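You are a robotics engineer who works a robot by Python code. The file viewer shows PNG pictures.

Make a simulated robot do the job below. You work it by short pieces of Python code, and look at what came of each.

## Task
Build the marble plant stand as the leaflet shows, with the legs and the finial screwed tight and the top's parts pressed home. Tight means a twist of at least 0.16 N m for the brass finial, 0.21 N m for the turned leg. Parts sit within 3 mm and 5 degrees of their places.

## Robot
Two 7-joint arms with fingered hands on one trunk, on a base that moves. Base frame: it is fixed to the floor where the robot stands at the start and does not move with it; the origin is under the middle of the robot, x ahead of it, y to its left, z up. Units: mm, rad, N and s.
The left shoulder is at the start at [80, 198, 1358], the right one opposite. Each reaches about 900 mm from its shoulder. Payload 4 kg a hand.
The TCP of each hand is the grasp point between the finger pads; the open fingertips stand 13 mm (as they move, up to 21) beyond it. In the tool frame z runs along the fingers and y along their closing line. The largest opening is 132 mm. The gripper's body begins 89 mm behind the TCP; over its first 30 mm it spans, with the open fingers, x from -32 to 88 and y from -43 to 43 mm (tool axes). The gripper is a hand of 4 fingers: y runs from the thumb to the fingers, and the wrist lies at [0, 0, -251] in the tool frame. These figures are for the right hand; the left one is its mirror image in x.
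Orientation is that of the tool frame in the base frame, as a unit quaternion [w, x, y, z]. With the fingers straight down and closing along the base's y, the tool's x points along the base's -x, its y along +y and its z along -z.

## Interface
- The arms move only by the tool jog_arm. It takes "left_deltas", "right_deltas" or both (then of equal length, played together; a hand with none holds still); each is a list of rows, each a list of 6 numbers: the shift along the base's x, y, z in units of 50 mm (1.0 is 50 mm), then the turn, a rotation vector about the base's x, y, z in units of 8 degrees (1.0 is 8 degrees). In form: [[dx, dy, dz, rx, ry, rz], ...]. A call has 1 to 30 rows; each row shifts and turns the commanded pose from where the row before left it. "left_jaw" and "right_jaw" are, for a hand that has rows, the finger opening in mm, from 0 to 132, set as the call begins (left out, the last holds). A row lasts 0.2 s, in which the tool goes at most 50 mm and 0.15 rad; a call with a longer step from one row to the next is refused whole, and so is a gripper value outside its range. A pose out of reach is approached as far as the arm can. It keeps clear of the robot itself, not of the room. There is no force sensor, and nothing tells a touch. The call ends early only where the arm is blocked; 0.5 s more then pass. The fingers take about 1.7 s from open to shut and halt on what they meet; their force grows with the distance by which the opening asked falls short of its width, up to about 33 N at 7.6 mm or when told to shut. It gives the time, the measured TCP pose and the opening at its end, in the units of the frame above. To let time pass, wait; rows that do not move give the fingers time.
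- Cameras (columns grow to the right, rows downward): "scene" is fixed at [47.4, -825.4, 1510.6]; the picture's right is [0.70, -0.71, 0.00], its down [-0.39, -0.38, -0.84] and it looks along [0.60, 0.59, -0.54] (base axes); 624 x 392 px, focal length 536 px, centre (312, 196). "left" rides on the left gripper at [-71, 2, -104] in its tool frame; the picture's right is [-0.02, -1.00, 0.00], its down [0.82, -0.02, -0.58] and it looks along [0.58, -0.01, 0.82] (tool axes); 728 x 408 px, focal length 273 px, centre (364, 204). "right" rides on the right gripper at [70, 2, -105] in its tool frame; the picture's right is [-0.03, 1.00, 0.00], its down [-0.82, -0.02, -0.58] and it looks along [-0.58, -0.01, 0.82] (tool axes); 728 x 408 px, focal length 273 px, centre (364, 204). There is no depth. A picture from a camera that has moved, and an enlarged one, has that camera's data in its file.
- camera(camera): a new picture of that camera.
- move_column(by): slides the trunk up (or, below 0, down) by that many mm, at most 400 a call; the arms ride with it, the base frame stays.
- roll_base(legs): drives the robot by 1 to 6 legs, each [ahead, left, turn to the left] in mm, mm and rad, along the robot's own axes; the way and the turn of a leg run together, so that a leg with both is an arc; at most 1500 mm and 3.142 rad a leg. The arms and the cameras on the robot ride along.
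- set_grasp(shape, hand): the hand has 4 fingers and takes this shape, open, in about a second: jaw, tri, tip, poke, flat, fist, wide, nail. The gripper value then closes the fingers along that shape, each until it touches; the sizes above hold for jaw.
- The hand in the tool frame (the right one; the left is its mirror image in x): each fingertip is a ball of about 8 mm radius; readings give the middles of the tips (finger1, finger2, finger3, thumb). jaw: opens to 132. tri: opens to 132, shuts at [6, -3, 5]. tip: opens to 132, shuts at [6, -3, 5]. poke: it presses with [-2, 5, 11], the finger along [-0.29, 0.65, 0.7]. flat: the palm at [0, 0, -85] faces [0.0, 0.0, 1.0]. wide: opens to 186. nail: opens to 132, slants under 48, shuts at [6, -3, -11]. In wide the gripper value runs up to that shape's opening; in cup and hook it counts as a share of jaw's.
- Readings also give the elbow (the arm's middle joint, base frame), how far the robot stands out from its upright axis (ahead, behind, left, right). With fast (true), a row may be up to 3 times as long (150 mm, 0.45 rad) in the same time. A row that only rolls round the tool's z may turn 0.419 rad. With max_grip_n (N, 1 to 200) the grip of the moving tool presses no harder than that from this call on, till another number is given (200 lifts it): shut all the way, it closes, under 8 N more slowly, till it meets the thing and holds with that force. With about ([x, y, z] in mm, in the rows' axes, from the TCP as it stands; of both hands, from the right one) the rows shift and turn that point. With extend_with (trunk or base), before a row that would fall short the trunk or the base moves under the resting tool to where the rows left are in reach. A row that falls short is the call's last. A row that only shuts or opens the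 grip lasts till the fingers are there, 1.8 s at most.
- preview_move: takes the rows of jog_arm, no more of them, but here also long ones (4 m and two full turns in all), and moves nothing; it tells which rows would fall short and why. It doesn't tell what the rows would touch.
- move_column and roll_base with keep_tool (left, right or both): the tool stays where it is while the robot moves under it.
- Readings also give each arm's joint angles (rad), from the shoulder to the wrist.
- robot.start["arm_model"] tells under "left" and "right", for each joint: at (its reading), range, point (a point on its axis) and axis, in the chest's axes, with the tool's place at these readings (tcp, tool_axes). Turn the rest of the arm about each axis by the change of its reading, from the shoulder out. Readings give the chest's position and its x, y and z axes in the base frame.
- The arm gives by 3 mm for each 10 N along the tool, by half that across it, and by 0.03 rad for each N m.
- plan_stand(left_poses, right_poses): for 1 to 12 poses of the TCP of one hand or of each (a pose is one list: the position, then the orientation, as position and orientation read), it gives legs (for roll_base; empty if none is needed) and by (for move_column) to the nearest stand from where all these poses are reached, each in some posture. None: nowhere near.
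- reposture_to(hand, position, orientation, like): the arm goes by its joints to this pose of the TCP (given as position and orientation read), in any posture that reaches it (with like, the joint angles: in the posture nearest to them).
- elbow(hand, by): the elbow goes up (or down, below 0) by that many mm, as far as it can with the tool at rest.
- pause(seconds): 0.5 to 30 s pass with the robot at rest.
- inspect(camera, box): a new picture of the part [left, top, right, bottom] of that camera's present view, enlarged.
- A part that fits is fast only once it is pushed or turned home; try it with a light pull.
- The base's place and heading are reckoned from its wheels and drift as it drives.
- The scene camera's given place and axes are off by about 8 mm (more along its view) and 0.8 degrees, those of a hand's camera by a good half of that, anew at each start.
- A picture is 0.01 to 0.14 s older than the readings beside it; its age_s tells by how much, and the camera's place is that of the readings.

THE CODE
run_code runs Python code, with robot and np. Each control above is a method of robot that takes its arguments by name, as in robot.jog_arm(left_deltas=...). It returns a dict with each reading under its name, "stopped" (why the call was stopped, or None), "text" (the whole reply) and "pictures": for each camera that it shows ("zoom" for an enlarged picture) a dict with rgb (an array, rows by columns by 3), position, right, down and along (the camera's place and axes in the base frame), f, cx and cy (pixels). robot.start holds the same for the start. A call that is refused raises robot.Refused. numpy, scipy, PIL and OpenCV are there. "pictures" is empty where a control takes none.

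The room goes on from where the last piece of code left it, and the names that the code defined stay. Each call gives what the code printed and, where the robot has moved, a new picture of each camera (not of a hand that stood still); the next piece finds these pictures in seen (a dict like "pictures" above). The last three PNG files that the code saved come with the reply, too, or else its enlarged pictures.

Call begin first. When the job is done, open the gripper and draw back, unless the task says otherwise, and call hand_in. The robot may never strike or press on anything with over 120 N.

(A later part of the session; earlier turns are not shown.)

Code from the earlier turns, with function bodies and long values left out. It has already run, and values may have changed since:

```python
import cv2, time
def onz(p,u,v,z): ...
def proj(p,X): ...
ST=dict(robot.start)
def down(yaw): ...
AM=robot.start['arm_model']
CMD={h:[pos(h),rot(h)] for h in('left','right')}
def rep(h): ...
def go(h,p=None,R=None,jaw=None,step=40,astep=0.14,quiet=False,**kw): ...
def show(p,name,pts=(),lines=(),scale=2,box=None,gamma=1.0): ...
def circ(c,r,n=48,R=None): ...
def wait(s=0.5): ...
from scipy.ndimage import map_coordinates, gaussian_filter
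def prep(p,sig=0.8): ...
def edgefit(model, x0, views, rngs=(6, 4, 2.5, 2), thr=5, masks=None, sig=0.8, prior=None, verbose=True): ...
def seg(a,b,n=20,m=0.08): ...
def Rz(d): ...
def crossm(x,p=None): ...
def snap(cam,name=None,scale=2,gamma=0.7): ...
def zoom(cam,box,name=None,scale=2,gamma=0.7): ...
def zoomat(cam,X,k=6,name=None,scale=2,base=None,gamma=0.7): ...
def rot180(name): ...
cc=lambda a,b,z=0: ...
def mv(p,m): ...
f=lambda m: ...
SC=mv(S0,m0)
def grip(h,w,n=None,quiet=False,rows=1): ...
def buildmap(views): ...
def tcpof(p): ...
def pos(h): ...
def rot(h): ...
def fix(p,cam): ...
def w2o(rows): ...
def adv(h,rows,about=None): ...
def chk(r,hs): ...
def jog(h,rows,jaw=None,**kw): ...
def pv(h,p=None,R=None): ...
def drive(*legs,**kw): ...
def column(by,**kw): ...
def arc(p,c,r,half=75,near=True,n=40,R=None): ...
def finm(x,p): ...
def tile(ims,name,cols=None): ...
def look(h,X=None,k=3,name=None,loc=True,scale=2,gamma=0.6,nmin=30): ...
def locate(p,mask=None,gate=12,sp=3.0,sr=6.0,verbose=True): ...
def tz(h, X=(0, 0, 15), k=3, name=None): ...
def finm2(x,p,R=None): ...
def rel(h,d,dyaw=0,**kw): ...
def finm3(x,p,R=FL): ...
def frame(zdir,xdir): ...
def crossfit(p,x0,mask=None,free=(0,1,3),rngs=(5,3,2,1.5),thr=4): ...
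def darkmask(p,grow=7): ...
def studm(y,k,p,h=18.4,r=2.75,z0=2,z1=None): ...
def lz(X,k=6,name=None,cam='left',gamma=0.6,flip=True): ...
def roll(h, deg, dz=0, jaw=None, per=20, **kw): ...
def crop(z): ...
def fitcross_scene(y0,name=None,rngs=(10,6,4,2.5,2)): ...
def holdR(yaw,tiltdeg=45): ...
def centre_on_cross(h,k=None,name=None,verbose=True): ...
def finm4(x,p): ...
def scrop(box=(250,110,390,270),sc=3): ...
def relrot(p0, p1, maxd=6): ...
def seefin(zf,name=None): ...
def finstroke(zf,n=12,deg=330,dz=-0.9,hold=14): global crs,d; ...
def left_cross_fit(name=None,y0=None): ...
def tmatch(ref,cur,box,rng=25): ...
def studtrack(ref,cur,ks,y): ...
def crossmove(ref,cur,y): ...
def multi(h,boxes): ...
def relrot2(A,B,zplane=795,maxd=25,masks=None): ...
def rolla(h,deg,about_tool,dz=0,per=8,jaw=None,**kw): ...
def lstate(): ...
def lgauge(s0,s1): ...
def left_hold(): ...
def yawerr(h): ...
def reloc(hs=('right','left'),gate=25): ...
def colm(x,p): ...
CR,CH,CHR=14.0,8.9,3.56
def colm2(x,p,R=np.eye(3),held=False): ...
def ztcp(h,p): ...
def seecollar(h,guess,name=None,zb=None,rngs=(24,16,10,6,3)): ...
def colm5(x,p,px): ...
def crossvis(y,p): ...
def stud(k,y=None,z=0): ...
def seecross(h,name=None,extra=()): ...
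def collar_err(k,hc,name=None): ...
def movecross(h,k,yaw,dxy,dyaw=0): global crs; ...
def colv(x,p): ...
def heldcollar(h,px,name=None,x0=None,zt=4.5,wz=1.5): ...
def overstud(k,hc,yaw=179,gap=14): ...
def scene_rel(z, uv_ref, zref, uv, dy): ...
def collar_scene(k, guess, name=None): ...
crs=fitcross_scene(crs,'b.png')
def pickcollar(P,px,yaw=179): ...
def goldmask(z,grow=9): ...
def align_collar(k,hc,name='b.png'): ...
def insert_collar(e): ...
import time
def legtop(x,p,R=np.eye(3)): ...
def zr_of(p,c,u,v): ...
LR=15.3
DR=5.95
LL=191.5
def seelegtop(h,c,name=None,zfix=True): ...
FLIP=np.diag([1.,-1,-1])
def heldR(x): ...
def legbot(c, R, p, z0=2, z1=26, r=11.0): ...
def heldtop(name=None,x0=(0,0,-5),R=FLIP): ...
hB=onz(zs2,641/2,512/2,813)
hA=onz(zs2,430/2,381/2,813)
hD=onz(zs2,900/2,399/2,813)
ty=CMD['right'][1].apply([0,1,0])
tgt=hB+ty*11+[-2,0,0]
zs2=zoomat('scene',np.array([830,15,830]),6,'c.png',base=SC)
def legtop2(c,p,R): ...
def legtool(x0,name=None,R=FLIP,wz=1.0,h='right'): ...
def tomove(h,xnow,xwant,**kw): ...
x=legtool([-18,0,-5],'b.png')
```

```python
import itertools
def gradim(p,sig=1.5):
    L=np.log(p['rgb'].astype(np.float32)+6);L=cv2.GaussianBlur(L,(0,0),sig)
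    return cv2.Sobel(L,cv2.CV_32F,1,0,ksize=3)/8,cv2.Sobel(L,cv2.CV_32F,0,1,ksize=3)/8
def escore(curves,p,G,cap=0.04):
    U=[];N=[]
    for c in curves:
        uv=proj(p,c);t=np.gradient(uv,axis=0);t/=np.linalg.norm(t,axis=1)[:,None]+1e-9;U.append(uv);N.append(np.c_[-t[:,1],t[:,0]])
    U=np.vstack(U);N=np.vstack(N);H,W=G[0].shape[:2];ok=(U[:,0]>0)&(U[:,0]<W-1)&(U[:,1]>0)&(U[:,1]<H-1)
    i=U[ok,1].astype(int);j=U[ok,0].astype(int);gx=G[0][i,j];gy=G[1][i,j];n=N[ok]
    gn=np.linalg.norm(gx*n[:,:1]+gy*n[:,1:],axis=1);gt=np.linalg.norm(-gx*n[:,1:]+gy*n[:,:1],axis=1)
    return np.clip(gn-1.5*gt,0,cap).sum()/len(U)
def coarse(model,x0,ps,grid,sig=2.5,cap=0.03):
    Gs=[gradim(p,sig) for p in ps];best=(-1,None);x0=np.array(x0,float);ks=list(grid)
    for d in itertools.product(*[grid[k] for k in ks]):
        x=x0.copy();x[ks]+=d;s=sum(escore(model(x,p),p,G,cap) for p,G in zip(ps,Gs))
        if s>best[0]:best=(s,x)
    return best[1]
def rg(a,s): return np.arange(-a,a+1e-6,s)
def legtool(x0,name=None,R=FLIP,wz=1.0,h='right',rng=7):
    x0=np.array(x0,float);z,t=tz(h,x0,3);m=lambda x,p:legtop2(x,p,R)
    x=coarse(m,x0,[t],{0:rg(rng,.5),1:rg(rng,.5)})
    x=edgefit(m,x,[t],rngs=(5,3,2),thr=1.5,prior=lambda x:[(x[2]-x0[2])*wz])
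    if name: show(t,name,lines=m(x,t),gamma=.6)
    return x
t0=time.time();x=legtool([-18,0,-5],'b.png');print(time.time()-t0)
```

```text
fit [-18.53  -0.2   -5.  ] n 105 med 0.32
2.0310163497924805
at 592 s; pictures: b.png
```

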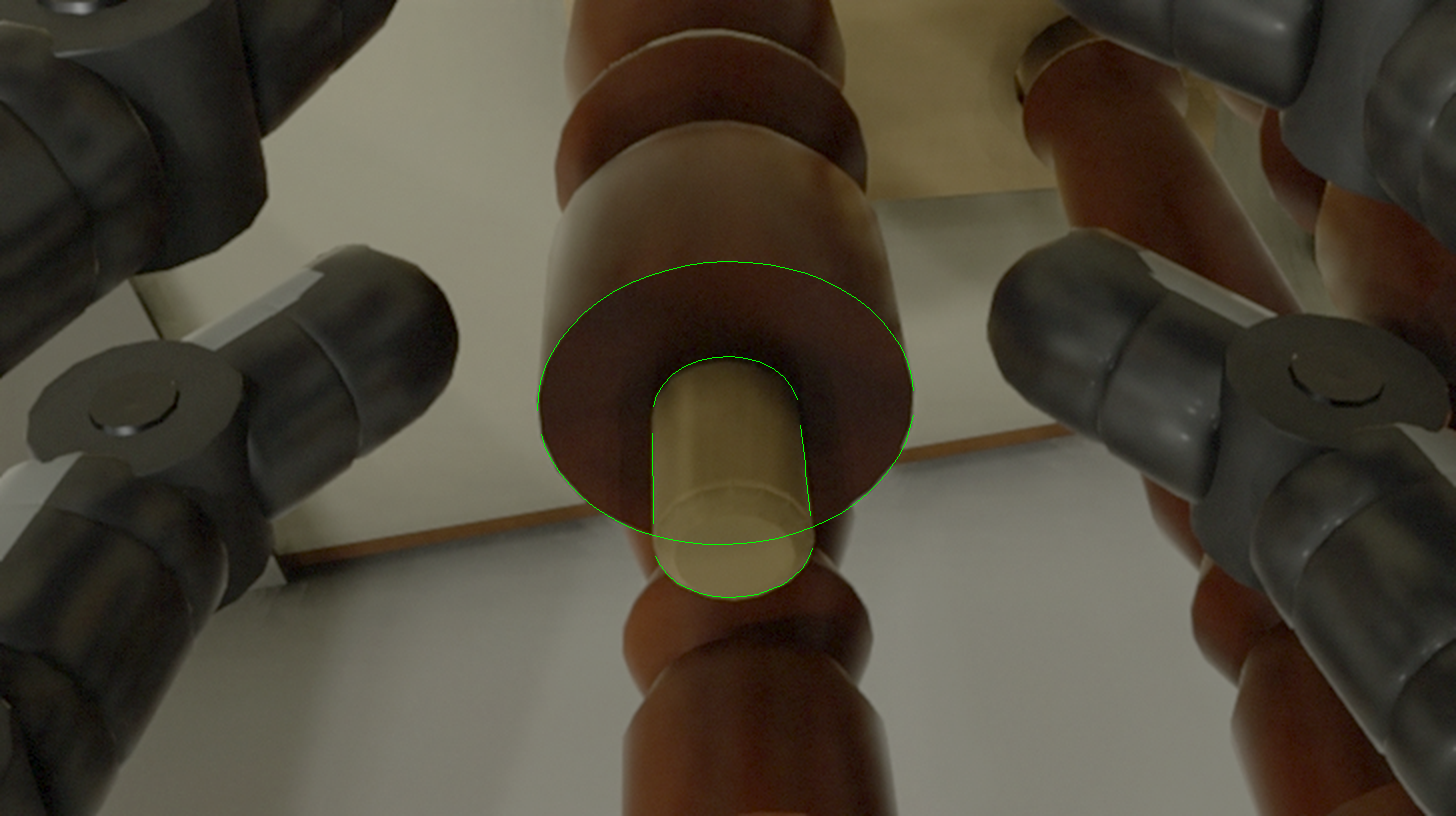

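```python
tomove('right',x,[-18,0,-5])
grip('right',21);wait(1.5);print(ST['right_width'],ST['right_fingertips'])
x=legtool([-18,0,-5],'a.png')
rel('right',[0,0,10],step=3,quiet=True);wait(1);print(ST['right_width'],ST['right_fingertips'])
x=legtool(x,'b.png',wz=.3)
```

```text
right w 20.9 [[18.8, 17.8, 5.8], [-18.0, 21.8, 6.0], [-18.0, -22.2, 6.8], [19.1, -18.5, 4.9]]
20.9 [[18.8, 17.8, 5.8], [-17.1, 21.4, 5.3], [-18.0, -21.1, 5.5], [19.3, -19.0, 6.4]]
fit [-18.36  -0.07  -5.46] n 101 med 0.26
20.9 [[18.8, 17.8, 5.8], [-17.1, 21.4, 5.3], [-18.0, -21.1, 5.5], [19.3, -19.0, 6.4]]
fit [-18.43  -0.04  -5.54] n 99 med 0.28
at 598 s; pictures: scene, right, a.png, b.png
```

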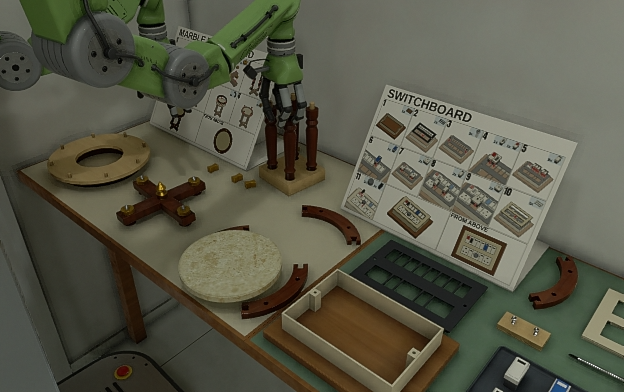

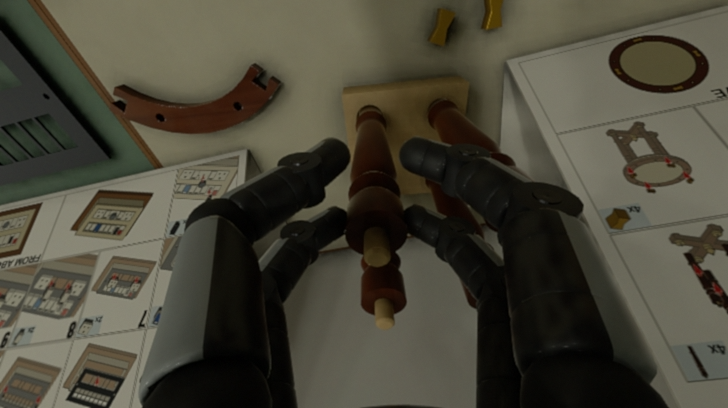

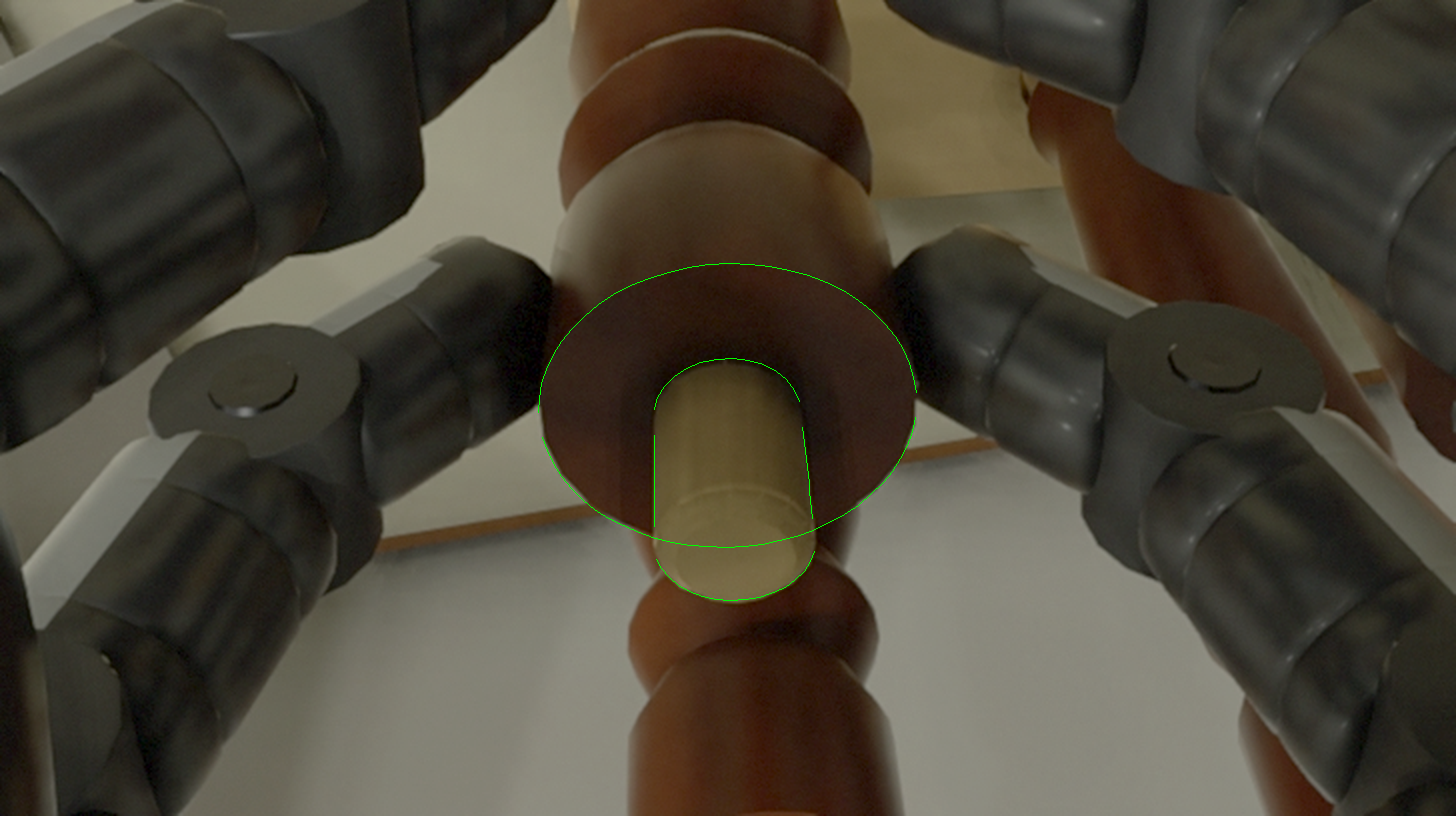

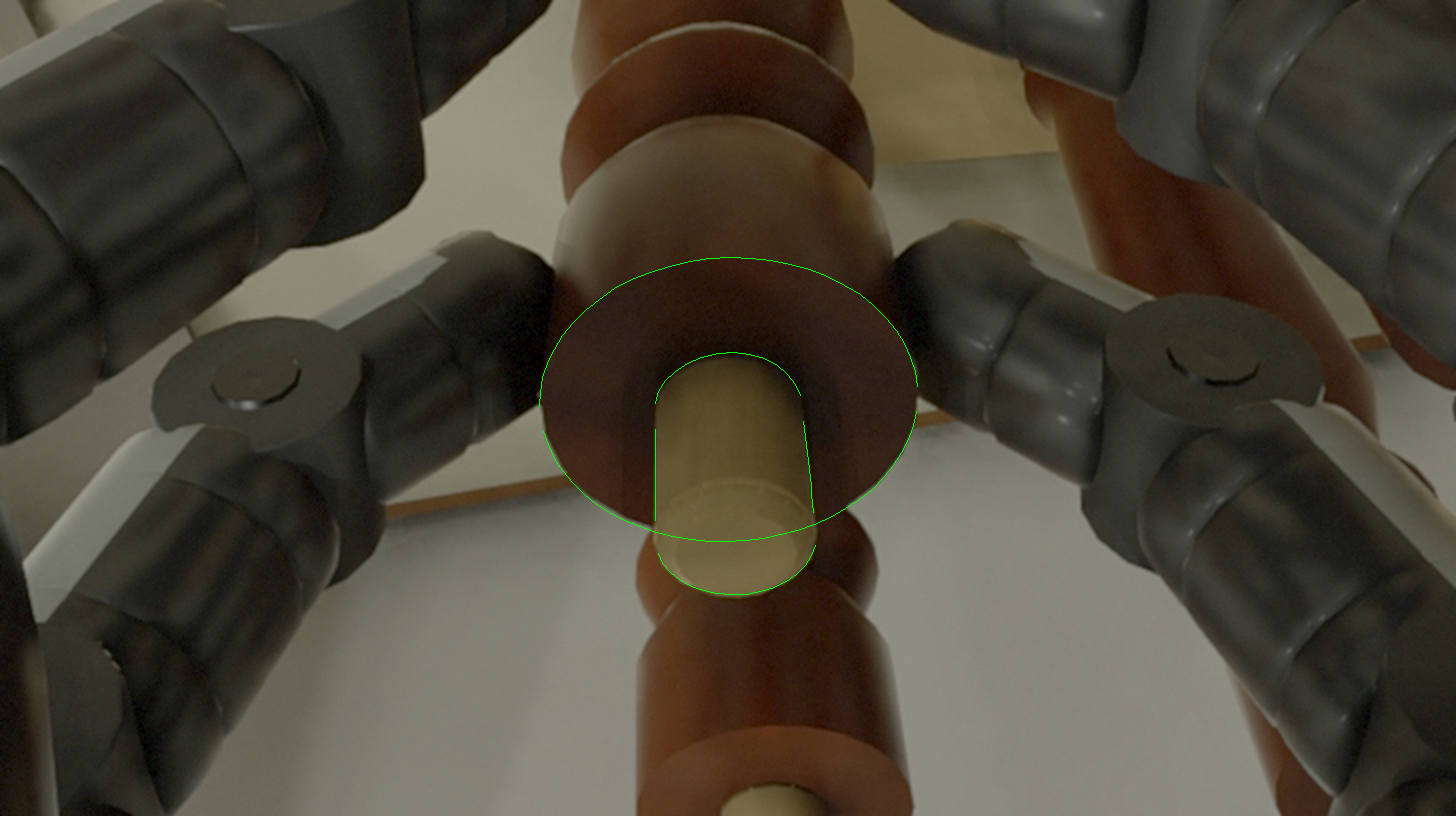

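```python
PP=np.array([-18.,0,5])
rel('right',[0,0,30],step=5,quiet=True);rel('right',[0,0,28],step=10,quiet=True)
go('right',[745,10,1040],None,step=15)
go('left',[640,330,1000],None,quiet=True)
x=legtool([-18.3,0,-5.5],None,wz=.3)
drive([-100,0,0]);reloc()
z,t=tz('right',(-18,0,186),6,'a.png')
zs2=zoomat('scene',pos('right')+[18,0,-170],6,'b.png',base=SC)
```

```text
right pos [ 744.3    10.78 1038.9 ] err [-0.7   0.78 -1.1 ] rerr [ 0.1  -0.24  0.06] w 20.9 q [-0.22 -0.15  1.09  1.06  2.04  2.65  0.83]
fit [-18.46  -0.02  -5.67] n 101 med 0.28
None [153.7, 119.0, -0.002] [155.3, 114.0, 1433.1] [555.0, 275.0, 299.0, 279.0]
locate [ 2.03  0.61 -0.05 -0.02 -0.9  -0.97] inl 166 / 198
locate [ 2.63  0.74 -0.22  2.36  0.26  1.96] inl 79 / 91
OD 0.08724695760505362 [-3.7   0.02  0.  ]
at 606 s; pictures: scene, right, left, a.png, b.png
```

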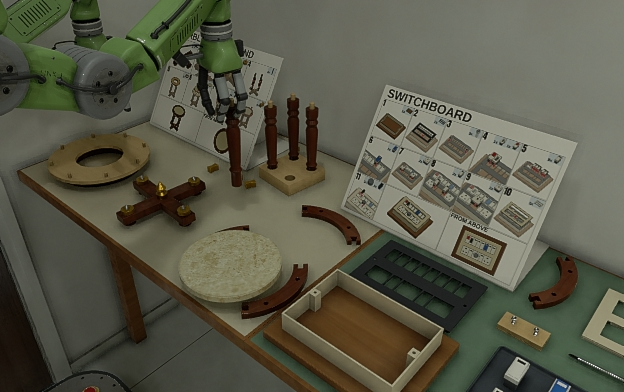

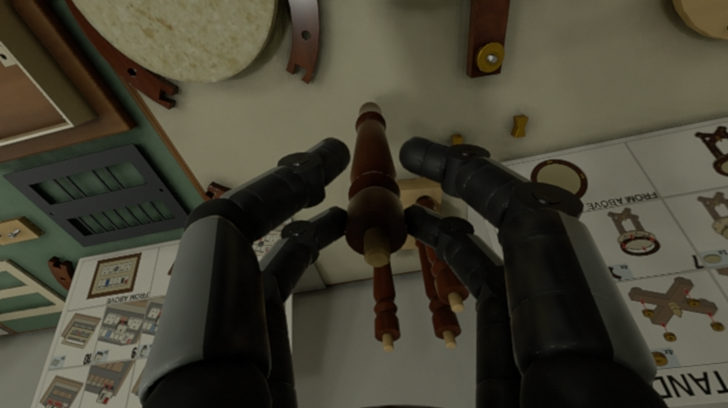

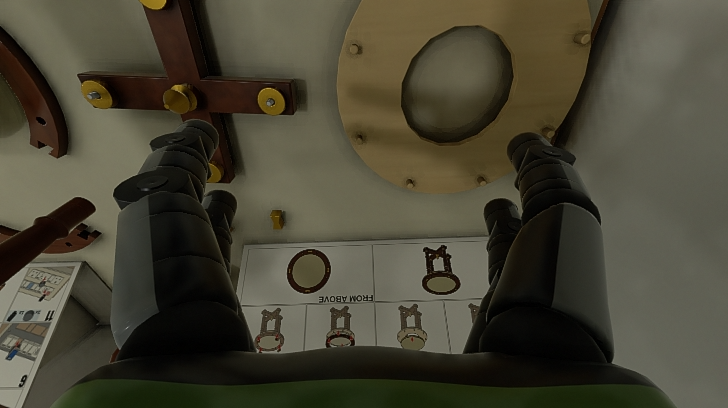

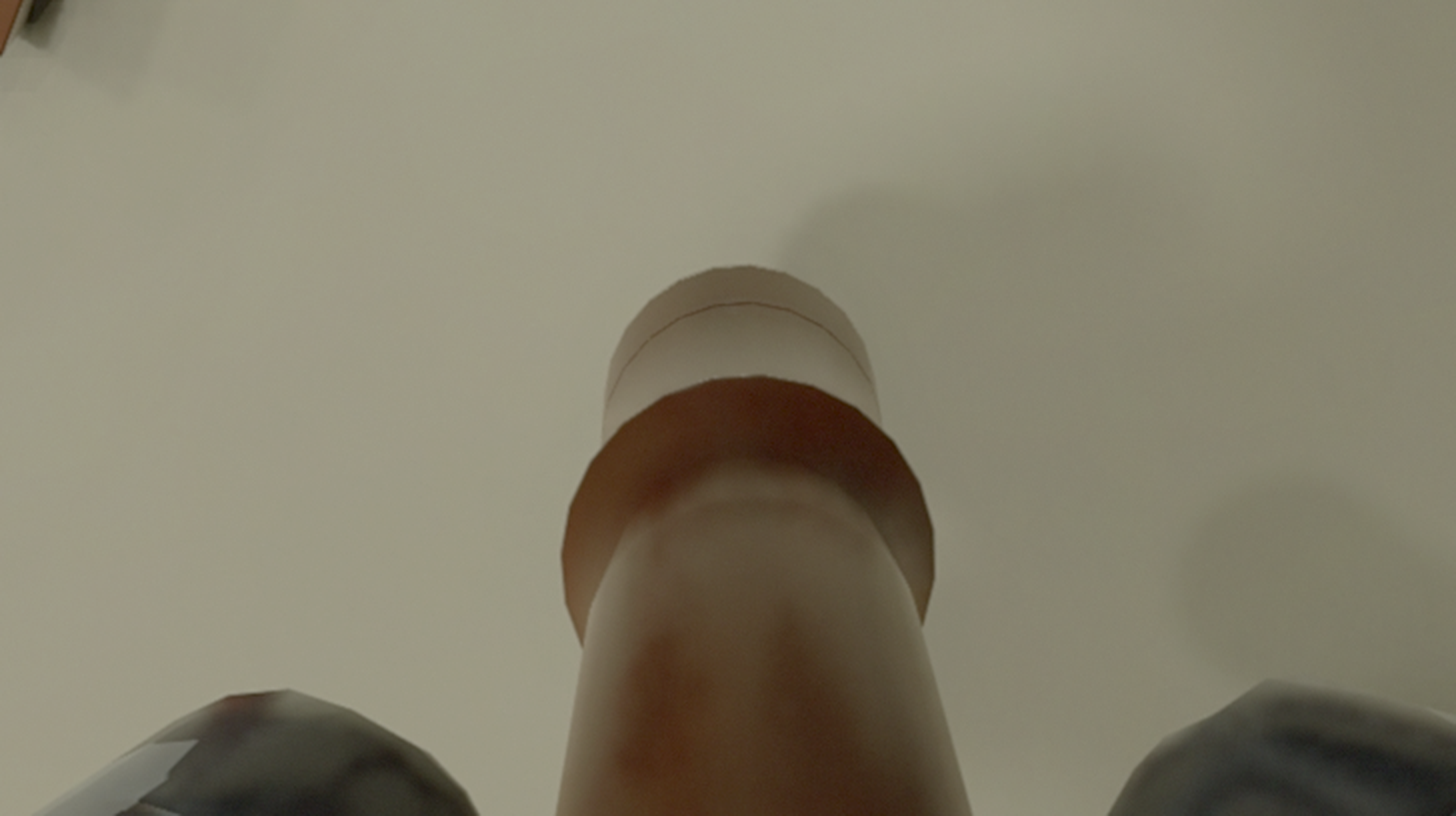

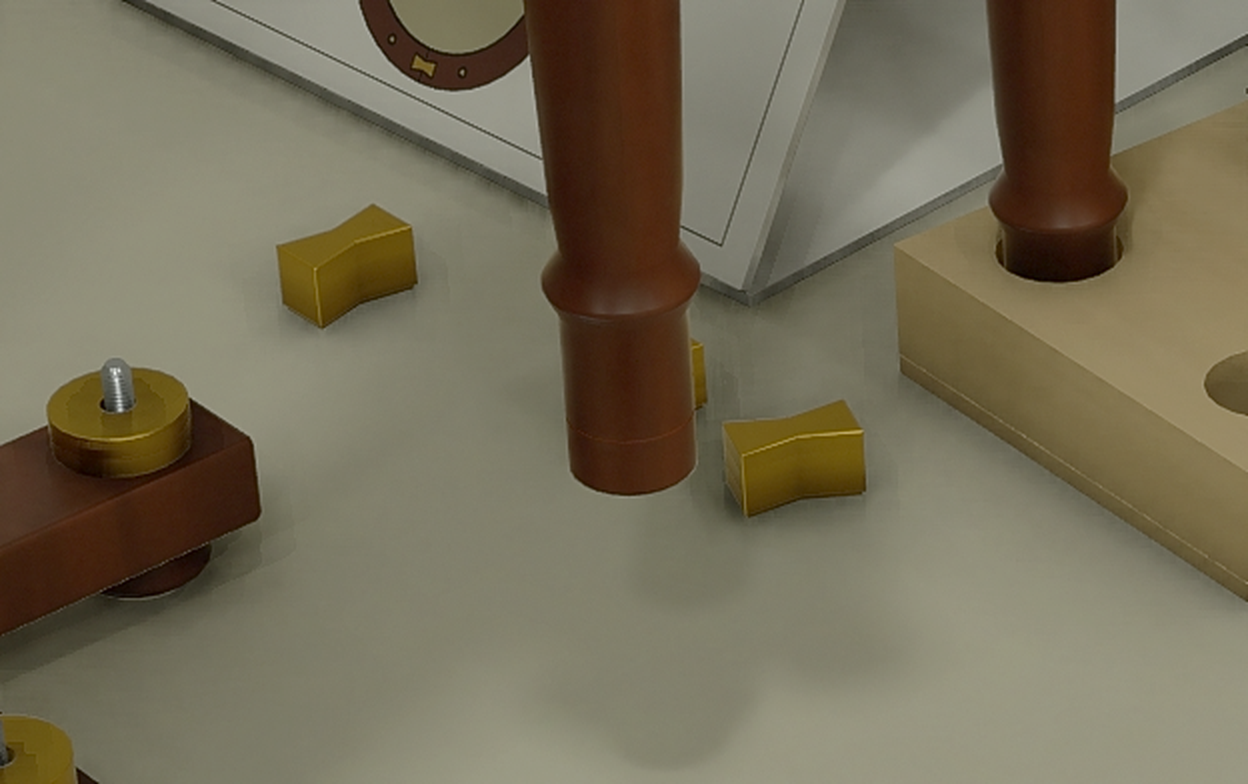

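```python
print(AM['right']['range'][6],ST['right_joint angles'])
BR=11.4
def legfoot(b,top,p):
    b=np.array(b[:3]);ax=top-b;ax=ax/np.linalg.norm(ax);R=frame(ax,[1,0,0]).as_matrix()
    return [arc(p,b,BR,70,n=24,R=R),arc(p,b+ax*10,BR,60,n=16,R=R),arc(p,b+ax*BZ,13.7,100,n=30,R=R)]
BZ=41.8
# length from the scene
topw=pos('right')+rot('right').apply(x)
ms=lambda y,p:legbot(np.array(y[:3]),np.eye(3),p,2,30,r=y[3])
y0=np.r_[topw-[0,0,LL],11.4];y=coarse(ms,y0,[zs2],{0:rg(5,.5),2:rg(5,.5)})
y=edgefit(ms,y,[zs2],rngs=(4,3,2),thr=2,prior=lambda y:[(y[:2]-y0[:2])@[.6,.8]*3]);print(topw,y,topw[2]-y[2])
def foottool(top,name=None,b0=None):
    b0=np.array([-18,0,top[2]+LL]) if b0 is None else np.array(b0);z,t=tz('right',b0-[0,0,15],6)
    m=lambda b,p:legfoot(np.r_[b[:2],b0[2]],top,p)
    b=coarse(m,b0[:2],[t],{0:rg(7,.35),1:rg(7,.35)});b=edgefit(m,b,[t],rngs=(4,3,2),thr=1.5)
    if name: show(t,name,lines=m(b,t),gamma=.6)
    return np.r_[b,b0[2]]
top=x;b=foottool(top,'a.png');print(b)
```

```text
[-3.00197, 3.00197] [-0.222, -0.155, 1.103, 1.056, 2.026, 2.663, 0.817]
fit [664.05   7.71 858.33  11.52] n 53 med 0.19
[ 664.84    7.13 1048.45] [664.05   7.71 858.33  11.52] 190.11254443446876
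fit [-17.25   0.78] n 41 med 0.43
[-17.25   0.78 185.83]
at 606 s; pictures: a.png
```

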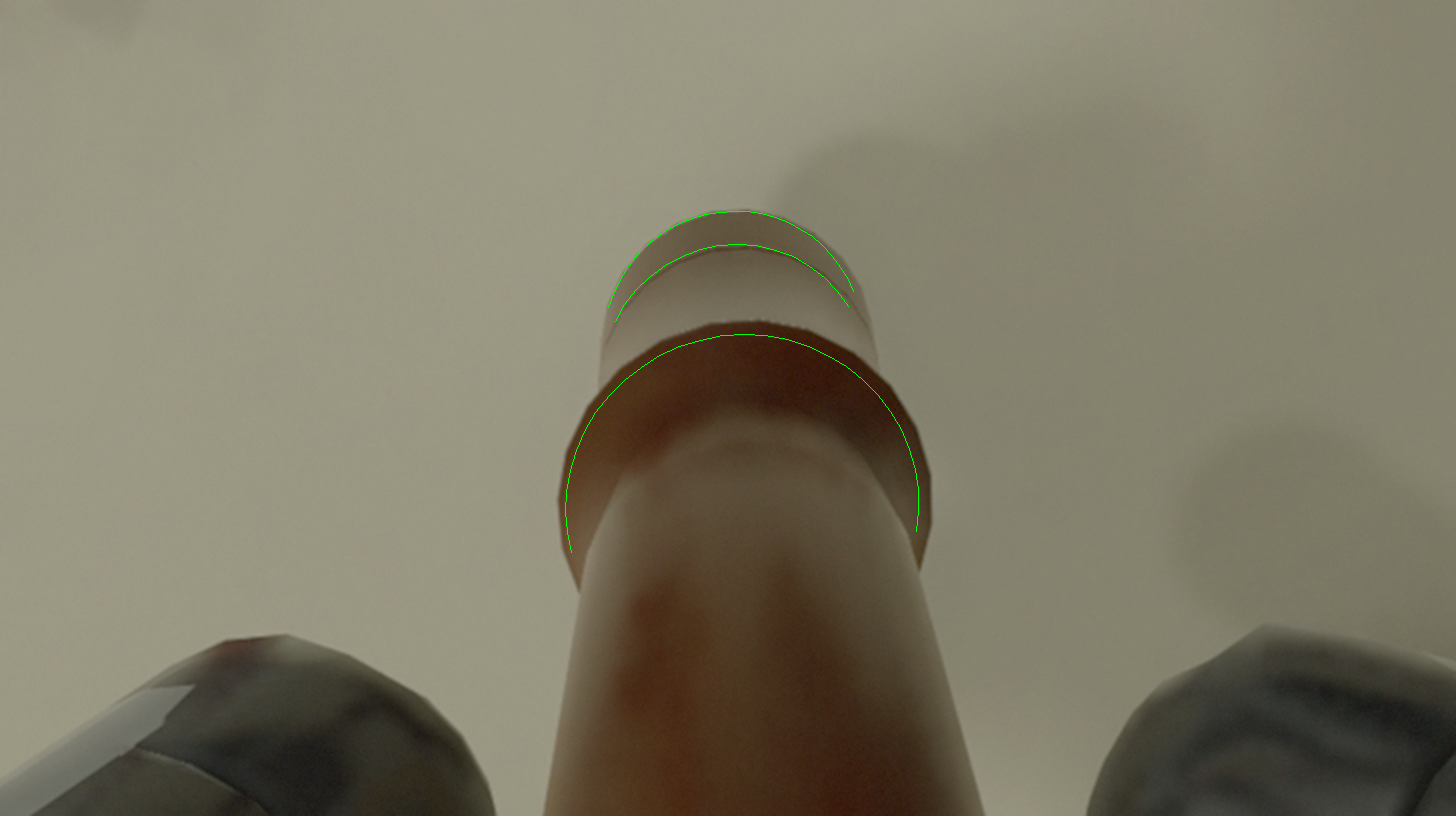

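```python
LL=190.3;BR=11.55
z,t=tz('right',(-18,0,170),6)
def lf2(y,p):
    b=np.r_[y[:2],top[2]+LL];ax=top-b;ax/=np.linalg.norm(ax);R=frame(ax,[1,0,0]).as_matrix()
    return [arc(p,b,BR,80,n=30,R=R),arc(p,b+ax*y[2],BR,60,n=16,R=R),arc(p,b+ax*y[3],y[4],100,n=30,R=R)]
y=edgefit(lf2,[-17.25,.9,10.7,40,14.3],[t],rngs=(4,3,2),thr=1.5);show(t,'a.png',lines=lf2(y,t),gamma=.6)
SEAM,BZ,BEAD=y[2:]
def legfoot(b,top,p):
    b=np.array(b[:3]);ax=top-b;ax=ax/np.linalg.norm(ax);R=frame(ax,[1,0,0]).as_matrix()
    return [arc(p,b,BR,80,n=24,R=R),arc(p,b+ax*BZ,BEAD,100,n=36,R=R)]
def yawof(h):
    v=CMD[h][1].apply([-1,0,0]);return np.degrees(np.arctan2(v[1],v[0]))
def q7(h='right'): return ST[h+'_joint angles'][6]
def gopp(P,h='right',pp=None,**kw):
    pp=PP if pp is None else np.array(pp);return go(h,np.array(P)-CMD[h][1].apply(pp),None,**kw)
def level(h):
    go(h,None,down(yawof(h)),quiet=True)
level('right')
S0=stud(0,z=18.4)
gopp(S0+[0,-22,LL-10+10],step=12)
rolla('right',-np.degrees(q7()+2.85),PP,per=8);rep('right');print(yawof('right'))
```

```text
fit [-16.99   1.06  11.84  40.73  14.5 ] n 76 med 0.24
right pos [ 622.81  125.27 1023.  ] err [ 0.31  0.23 -2.2 ] rerr [-0.    0.   -0.11] w 20.9 q [-0.49 -0.04  0.94  1.07  2.08  2.59  1.14]
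right pos [ 654.29  134.72 1023.3 ] err [ 0.35  0.39 -1.9 ] rerr [-0.11 -0.04  0.35] w 20.9 q [-0.48 -0.03  1.4   0.34  2.41  2.12 -2.54]
-139.15529846411795
at 617 s; pictures: scene, right, a.png
```

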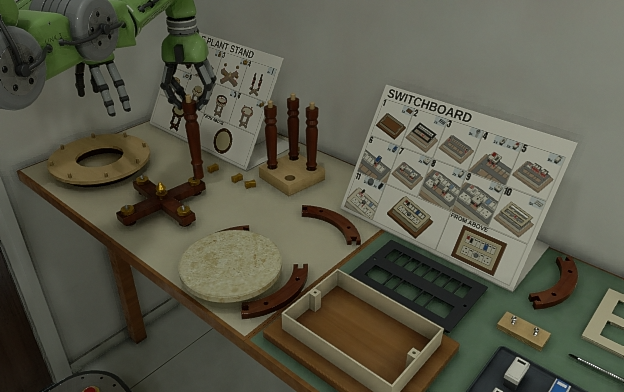

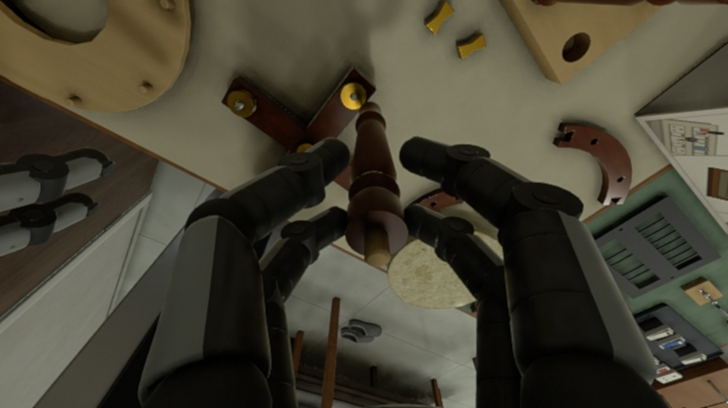

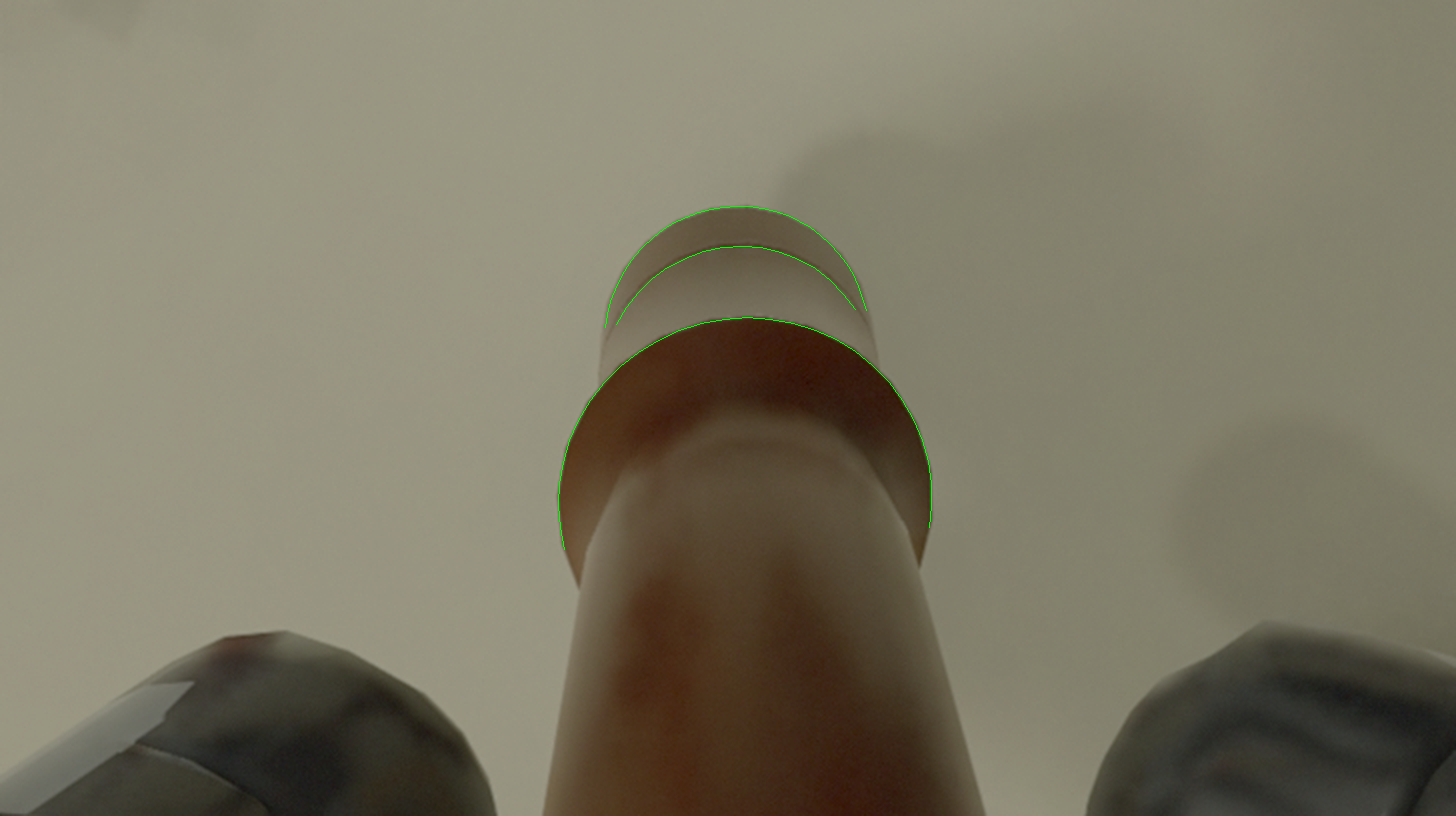

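```python
LP=np.array([18.,0,5])
def lpose(k,tiltd=18,r=97,z=804.5):
    R=holdR(crs[3]+90*k+180,tiltd);P=np.array(crs[:3])+Rz(crs[3]+90*k)@[r,0,0];P[2]=z
    return P-R.apply(LP),R,Rz(crs[3]+90*k)@[1,0,0]
P,R,eo=lpose(1)
pv('left',P+eo*18+[0,0,70],R)
go('left',P+eo*18+[0,0,70],R,jaw=56,step=20)
go('left',P+eo*18+[0,0,22],R,step=12)
y,tp,tR=seecross('left','a.png');print(y,tp)
```

```text
every row is in reach
left pos [557.47 281.77 876.5 ] err [3.19 2.42 2.81] rerr [-0.23 -0.1   0.2 ] w 55.9 q [ 0.15 -0.42  0.76  1.29  2.76  2.06 -0.83]
left pos [557.47 280.47 828.8 ] err [3.19 1.12 3.11] rerr [-0.22 -0.09  0.28] w 55.9 q [ 0.14 -0.35  0.64  1.21  2.85  1.89 -0.77]
fit [552.85 148.78 813.38  -0.95] n 151 med 0.25
[552.85 148.78 813.38  -0.95 107.    16.5 ] [556.91 281.02 828.94]
at 621 s; pictures: scene, left, a.png
```

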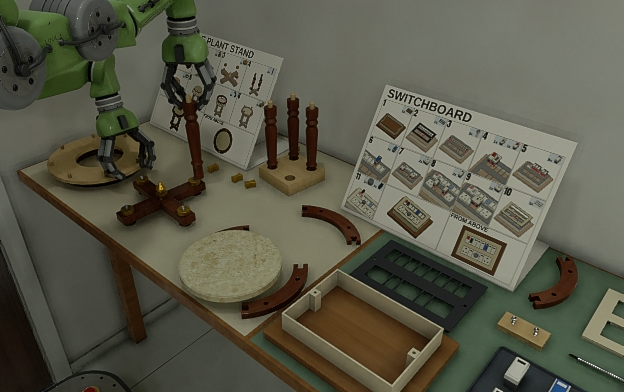

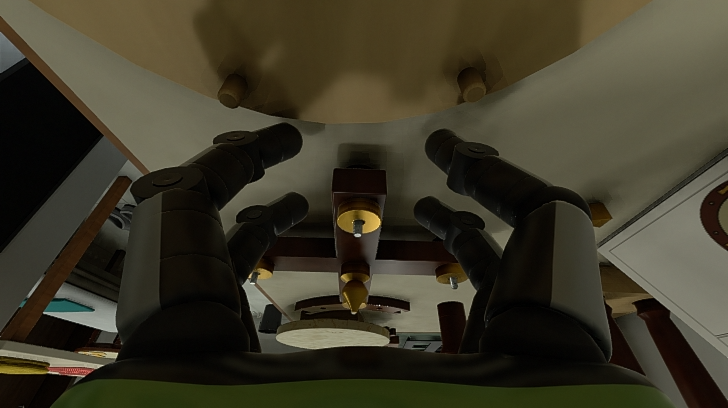

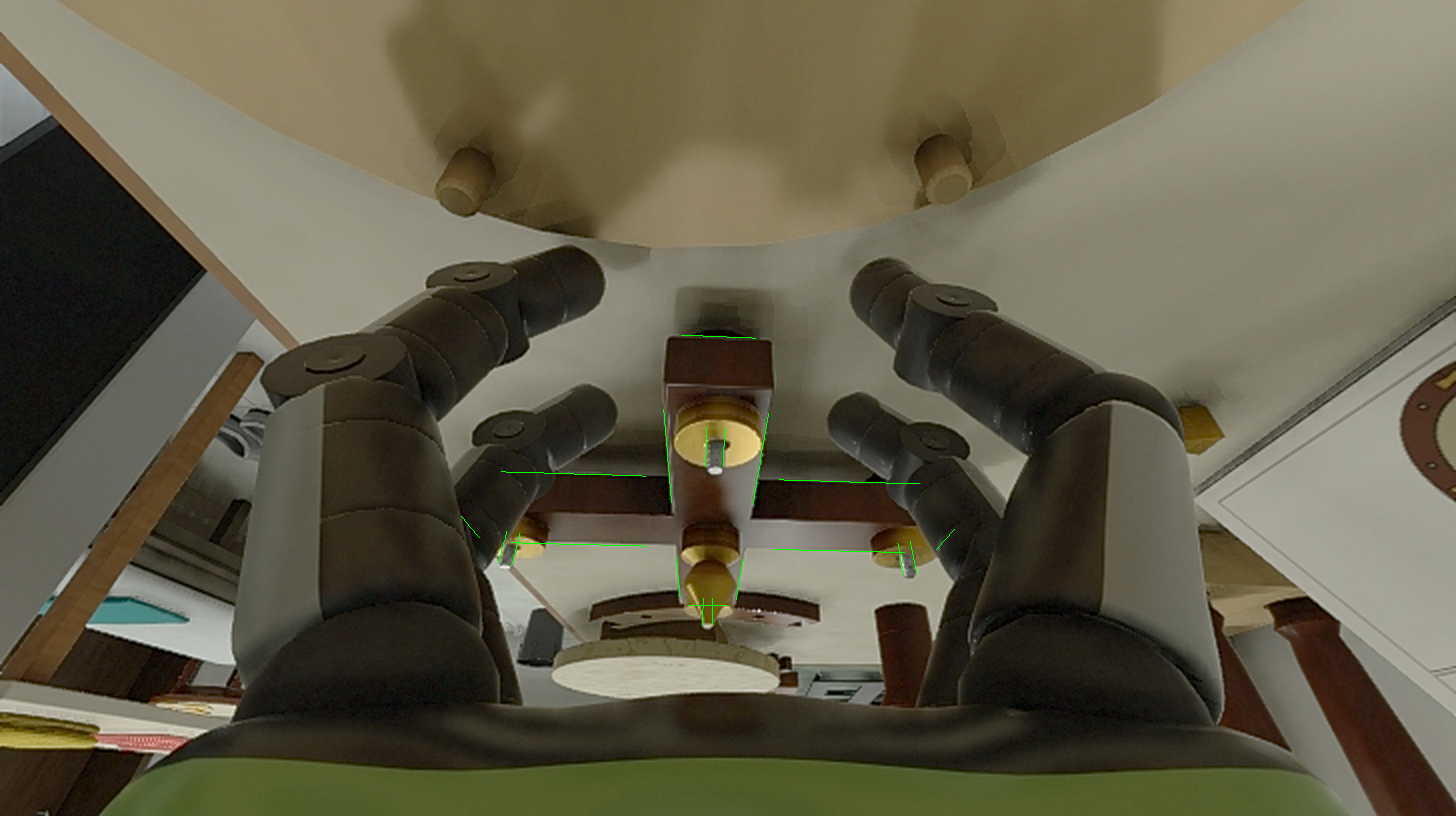

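```python
def studmod(s,p,R=np.eye(3)):
    # s: centre of the stud's top
    s=np.array(s[:3]);ax=R@[0,0,1];d=s-p['position'];n=np.cross(d,ax);n/=np.linalg.norm(n)
    return [seg(s+q*2.85*n-1.5*ax,s+q*2.85*n-8.5*ax,8,0) for q in(-1,1)]+[circ(s,2.0,12,R=R),arc(p,s-ax*0.9,2.8,70,near=False,n=8,R=R)]
def colmod(c,p,R=np.eye(3),half=100):
    # c: centre of the collar's top
    c=np.array(c[:3]);return [arc(p,c,CR,half,n=30,R=R),arc(p,c-(R@[0,0,CH]),CR,55,n=16,R=R)]
def see_stud_right(k,name=None):
    b=snap('right');S=stud(k,z=18.4);z=zoomat('right',S,6,base=b);tp,tR=tcpof(z);dz=tp[2]-ztcp('right',z)
    zc=crs[2]+CH+dz
    m=lambda c,p:colmod(np.r_[c[:2],zc],p,half=170)
    c=coarse(m,S[:2],[z],{0:rg(7,.5),1:rg(7,.5)});c=edgefit(m,c,[z],rngs=(4,3,2),thr=2)
    m2=lambda s,p:studmod(np.r_[s[:2],S[2]+dz],p)
    s=coarse(m2,c,[z],{0:rg(1.2,.2),1:rg(1.2,.2)},sig=1.5);s=edgefit(m2,s,[z],rngs=(2.5,2),thr=1.5)
    if name: show(z,name,lines=m(c,z)+m2(s,z),gamma=.6)
    return tR.inv().apply(np.r_[s,S[2]+dz]-tp),s-c
top=legtool([-18.3,0,-5.5],None,wz=.3,rng=3);b=foottool(top,'b.png');print(top,b)
st,dsc=see_stud_right(0,'a.png');print(st,dsc,CMD['right'][1].apply(st-b))
lz(S0+[0,0,5],6,'c.png');
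```

```text
fit [-18.51   0.05  -5.65] n 107 med 0.26
fit [-17.02   0.97] n 59 med 0.24
[-18.51   0.05  -5.65] [-17.02   0.97 184.65]
fit [639.68 143.33] n 42 med 0.37
fit [640.33 143.56] n 37 med 0.41
[ -3.19 -16.64 192.98] [0.65 0.24] [-1.06 22.36 -8.33]
at 621 s; pictures: b.png, a.png, c.png
```

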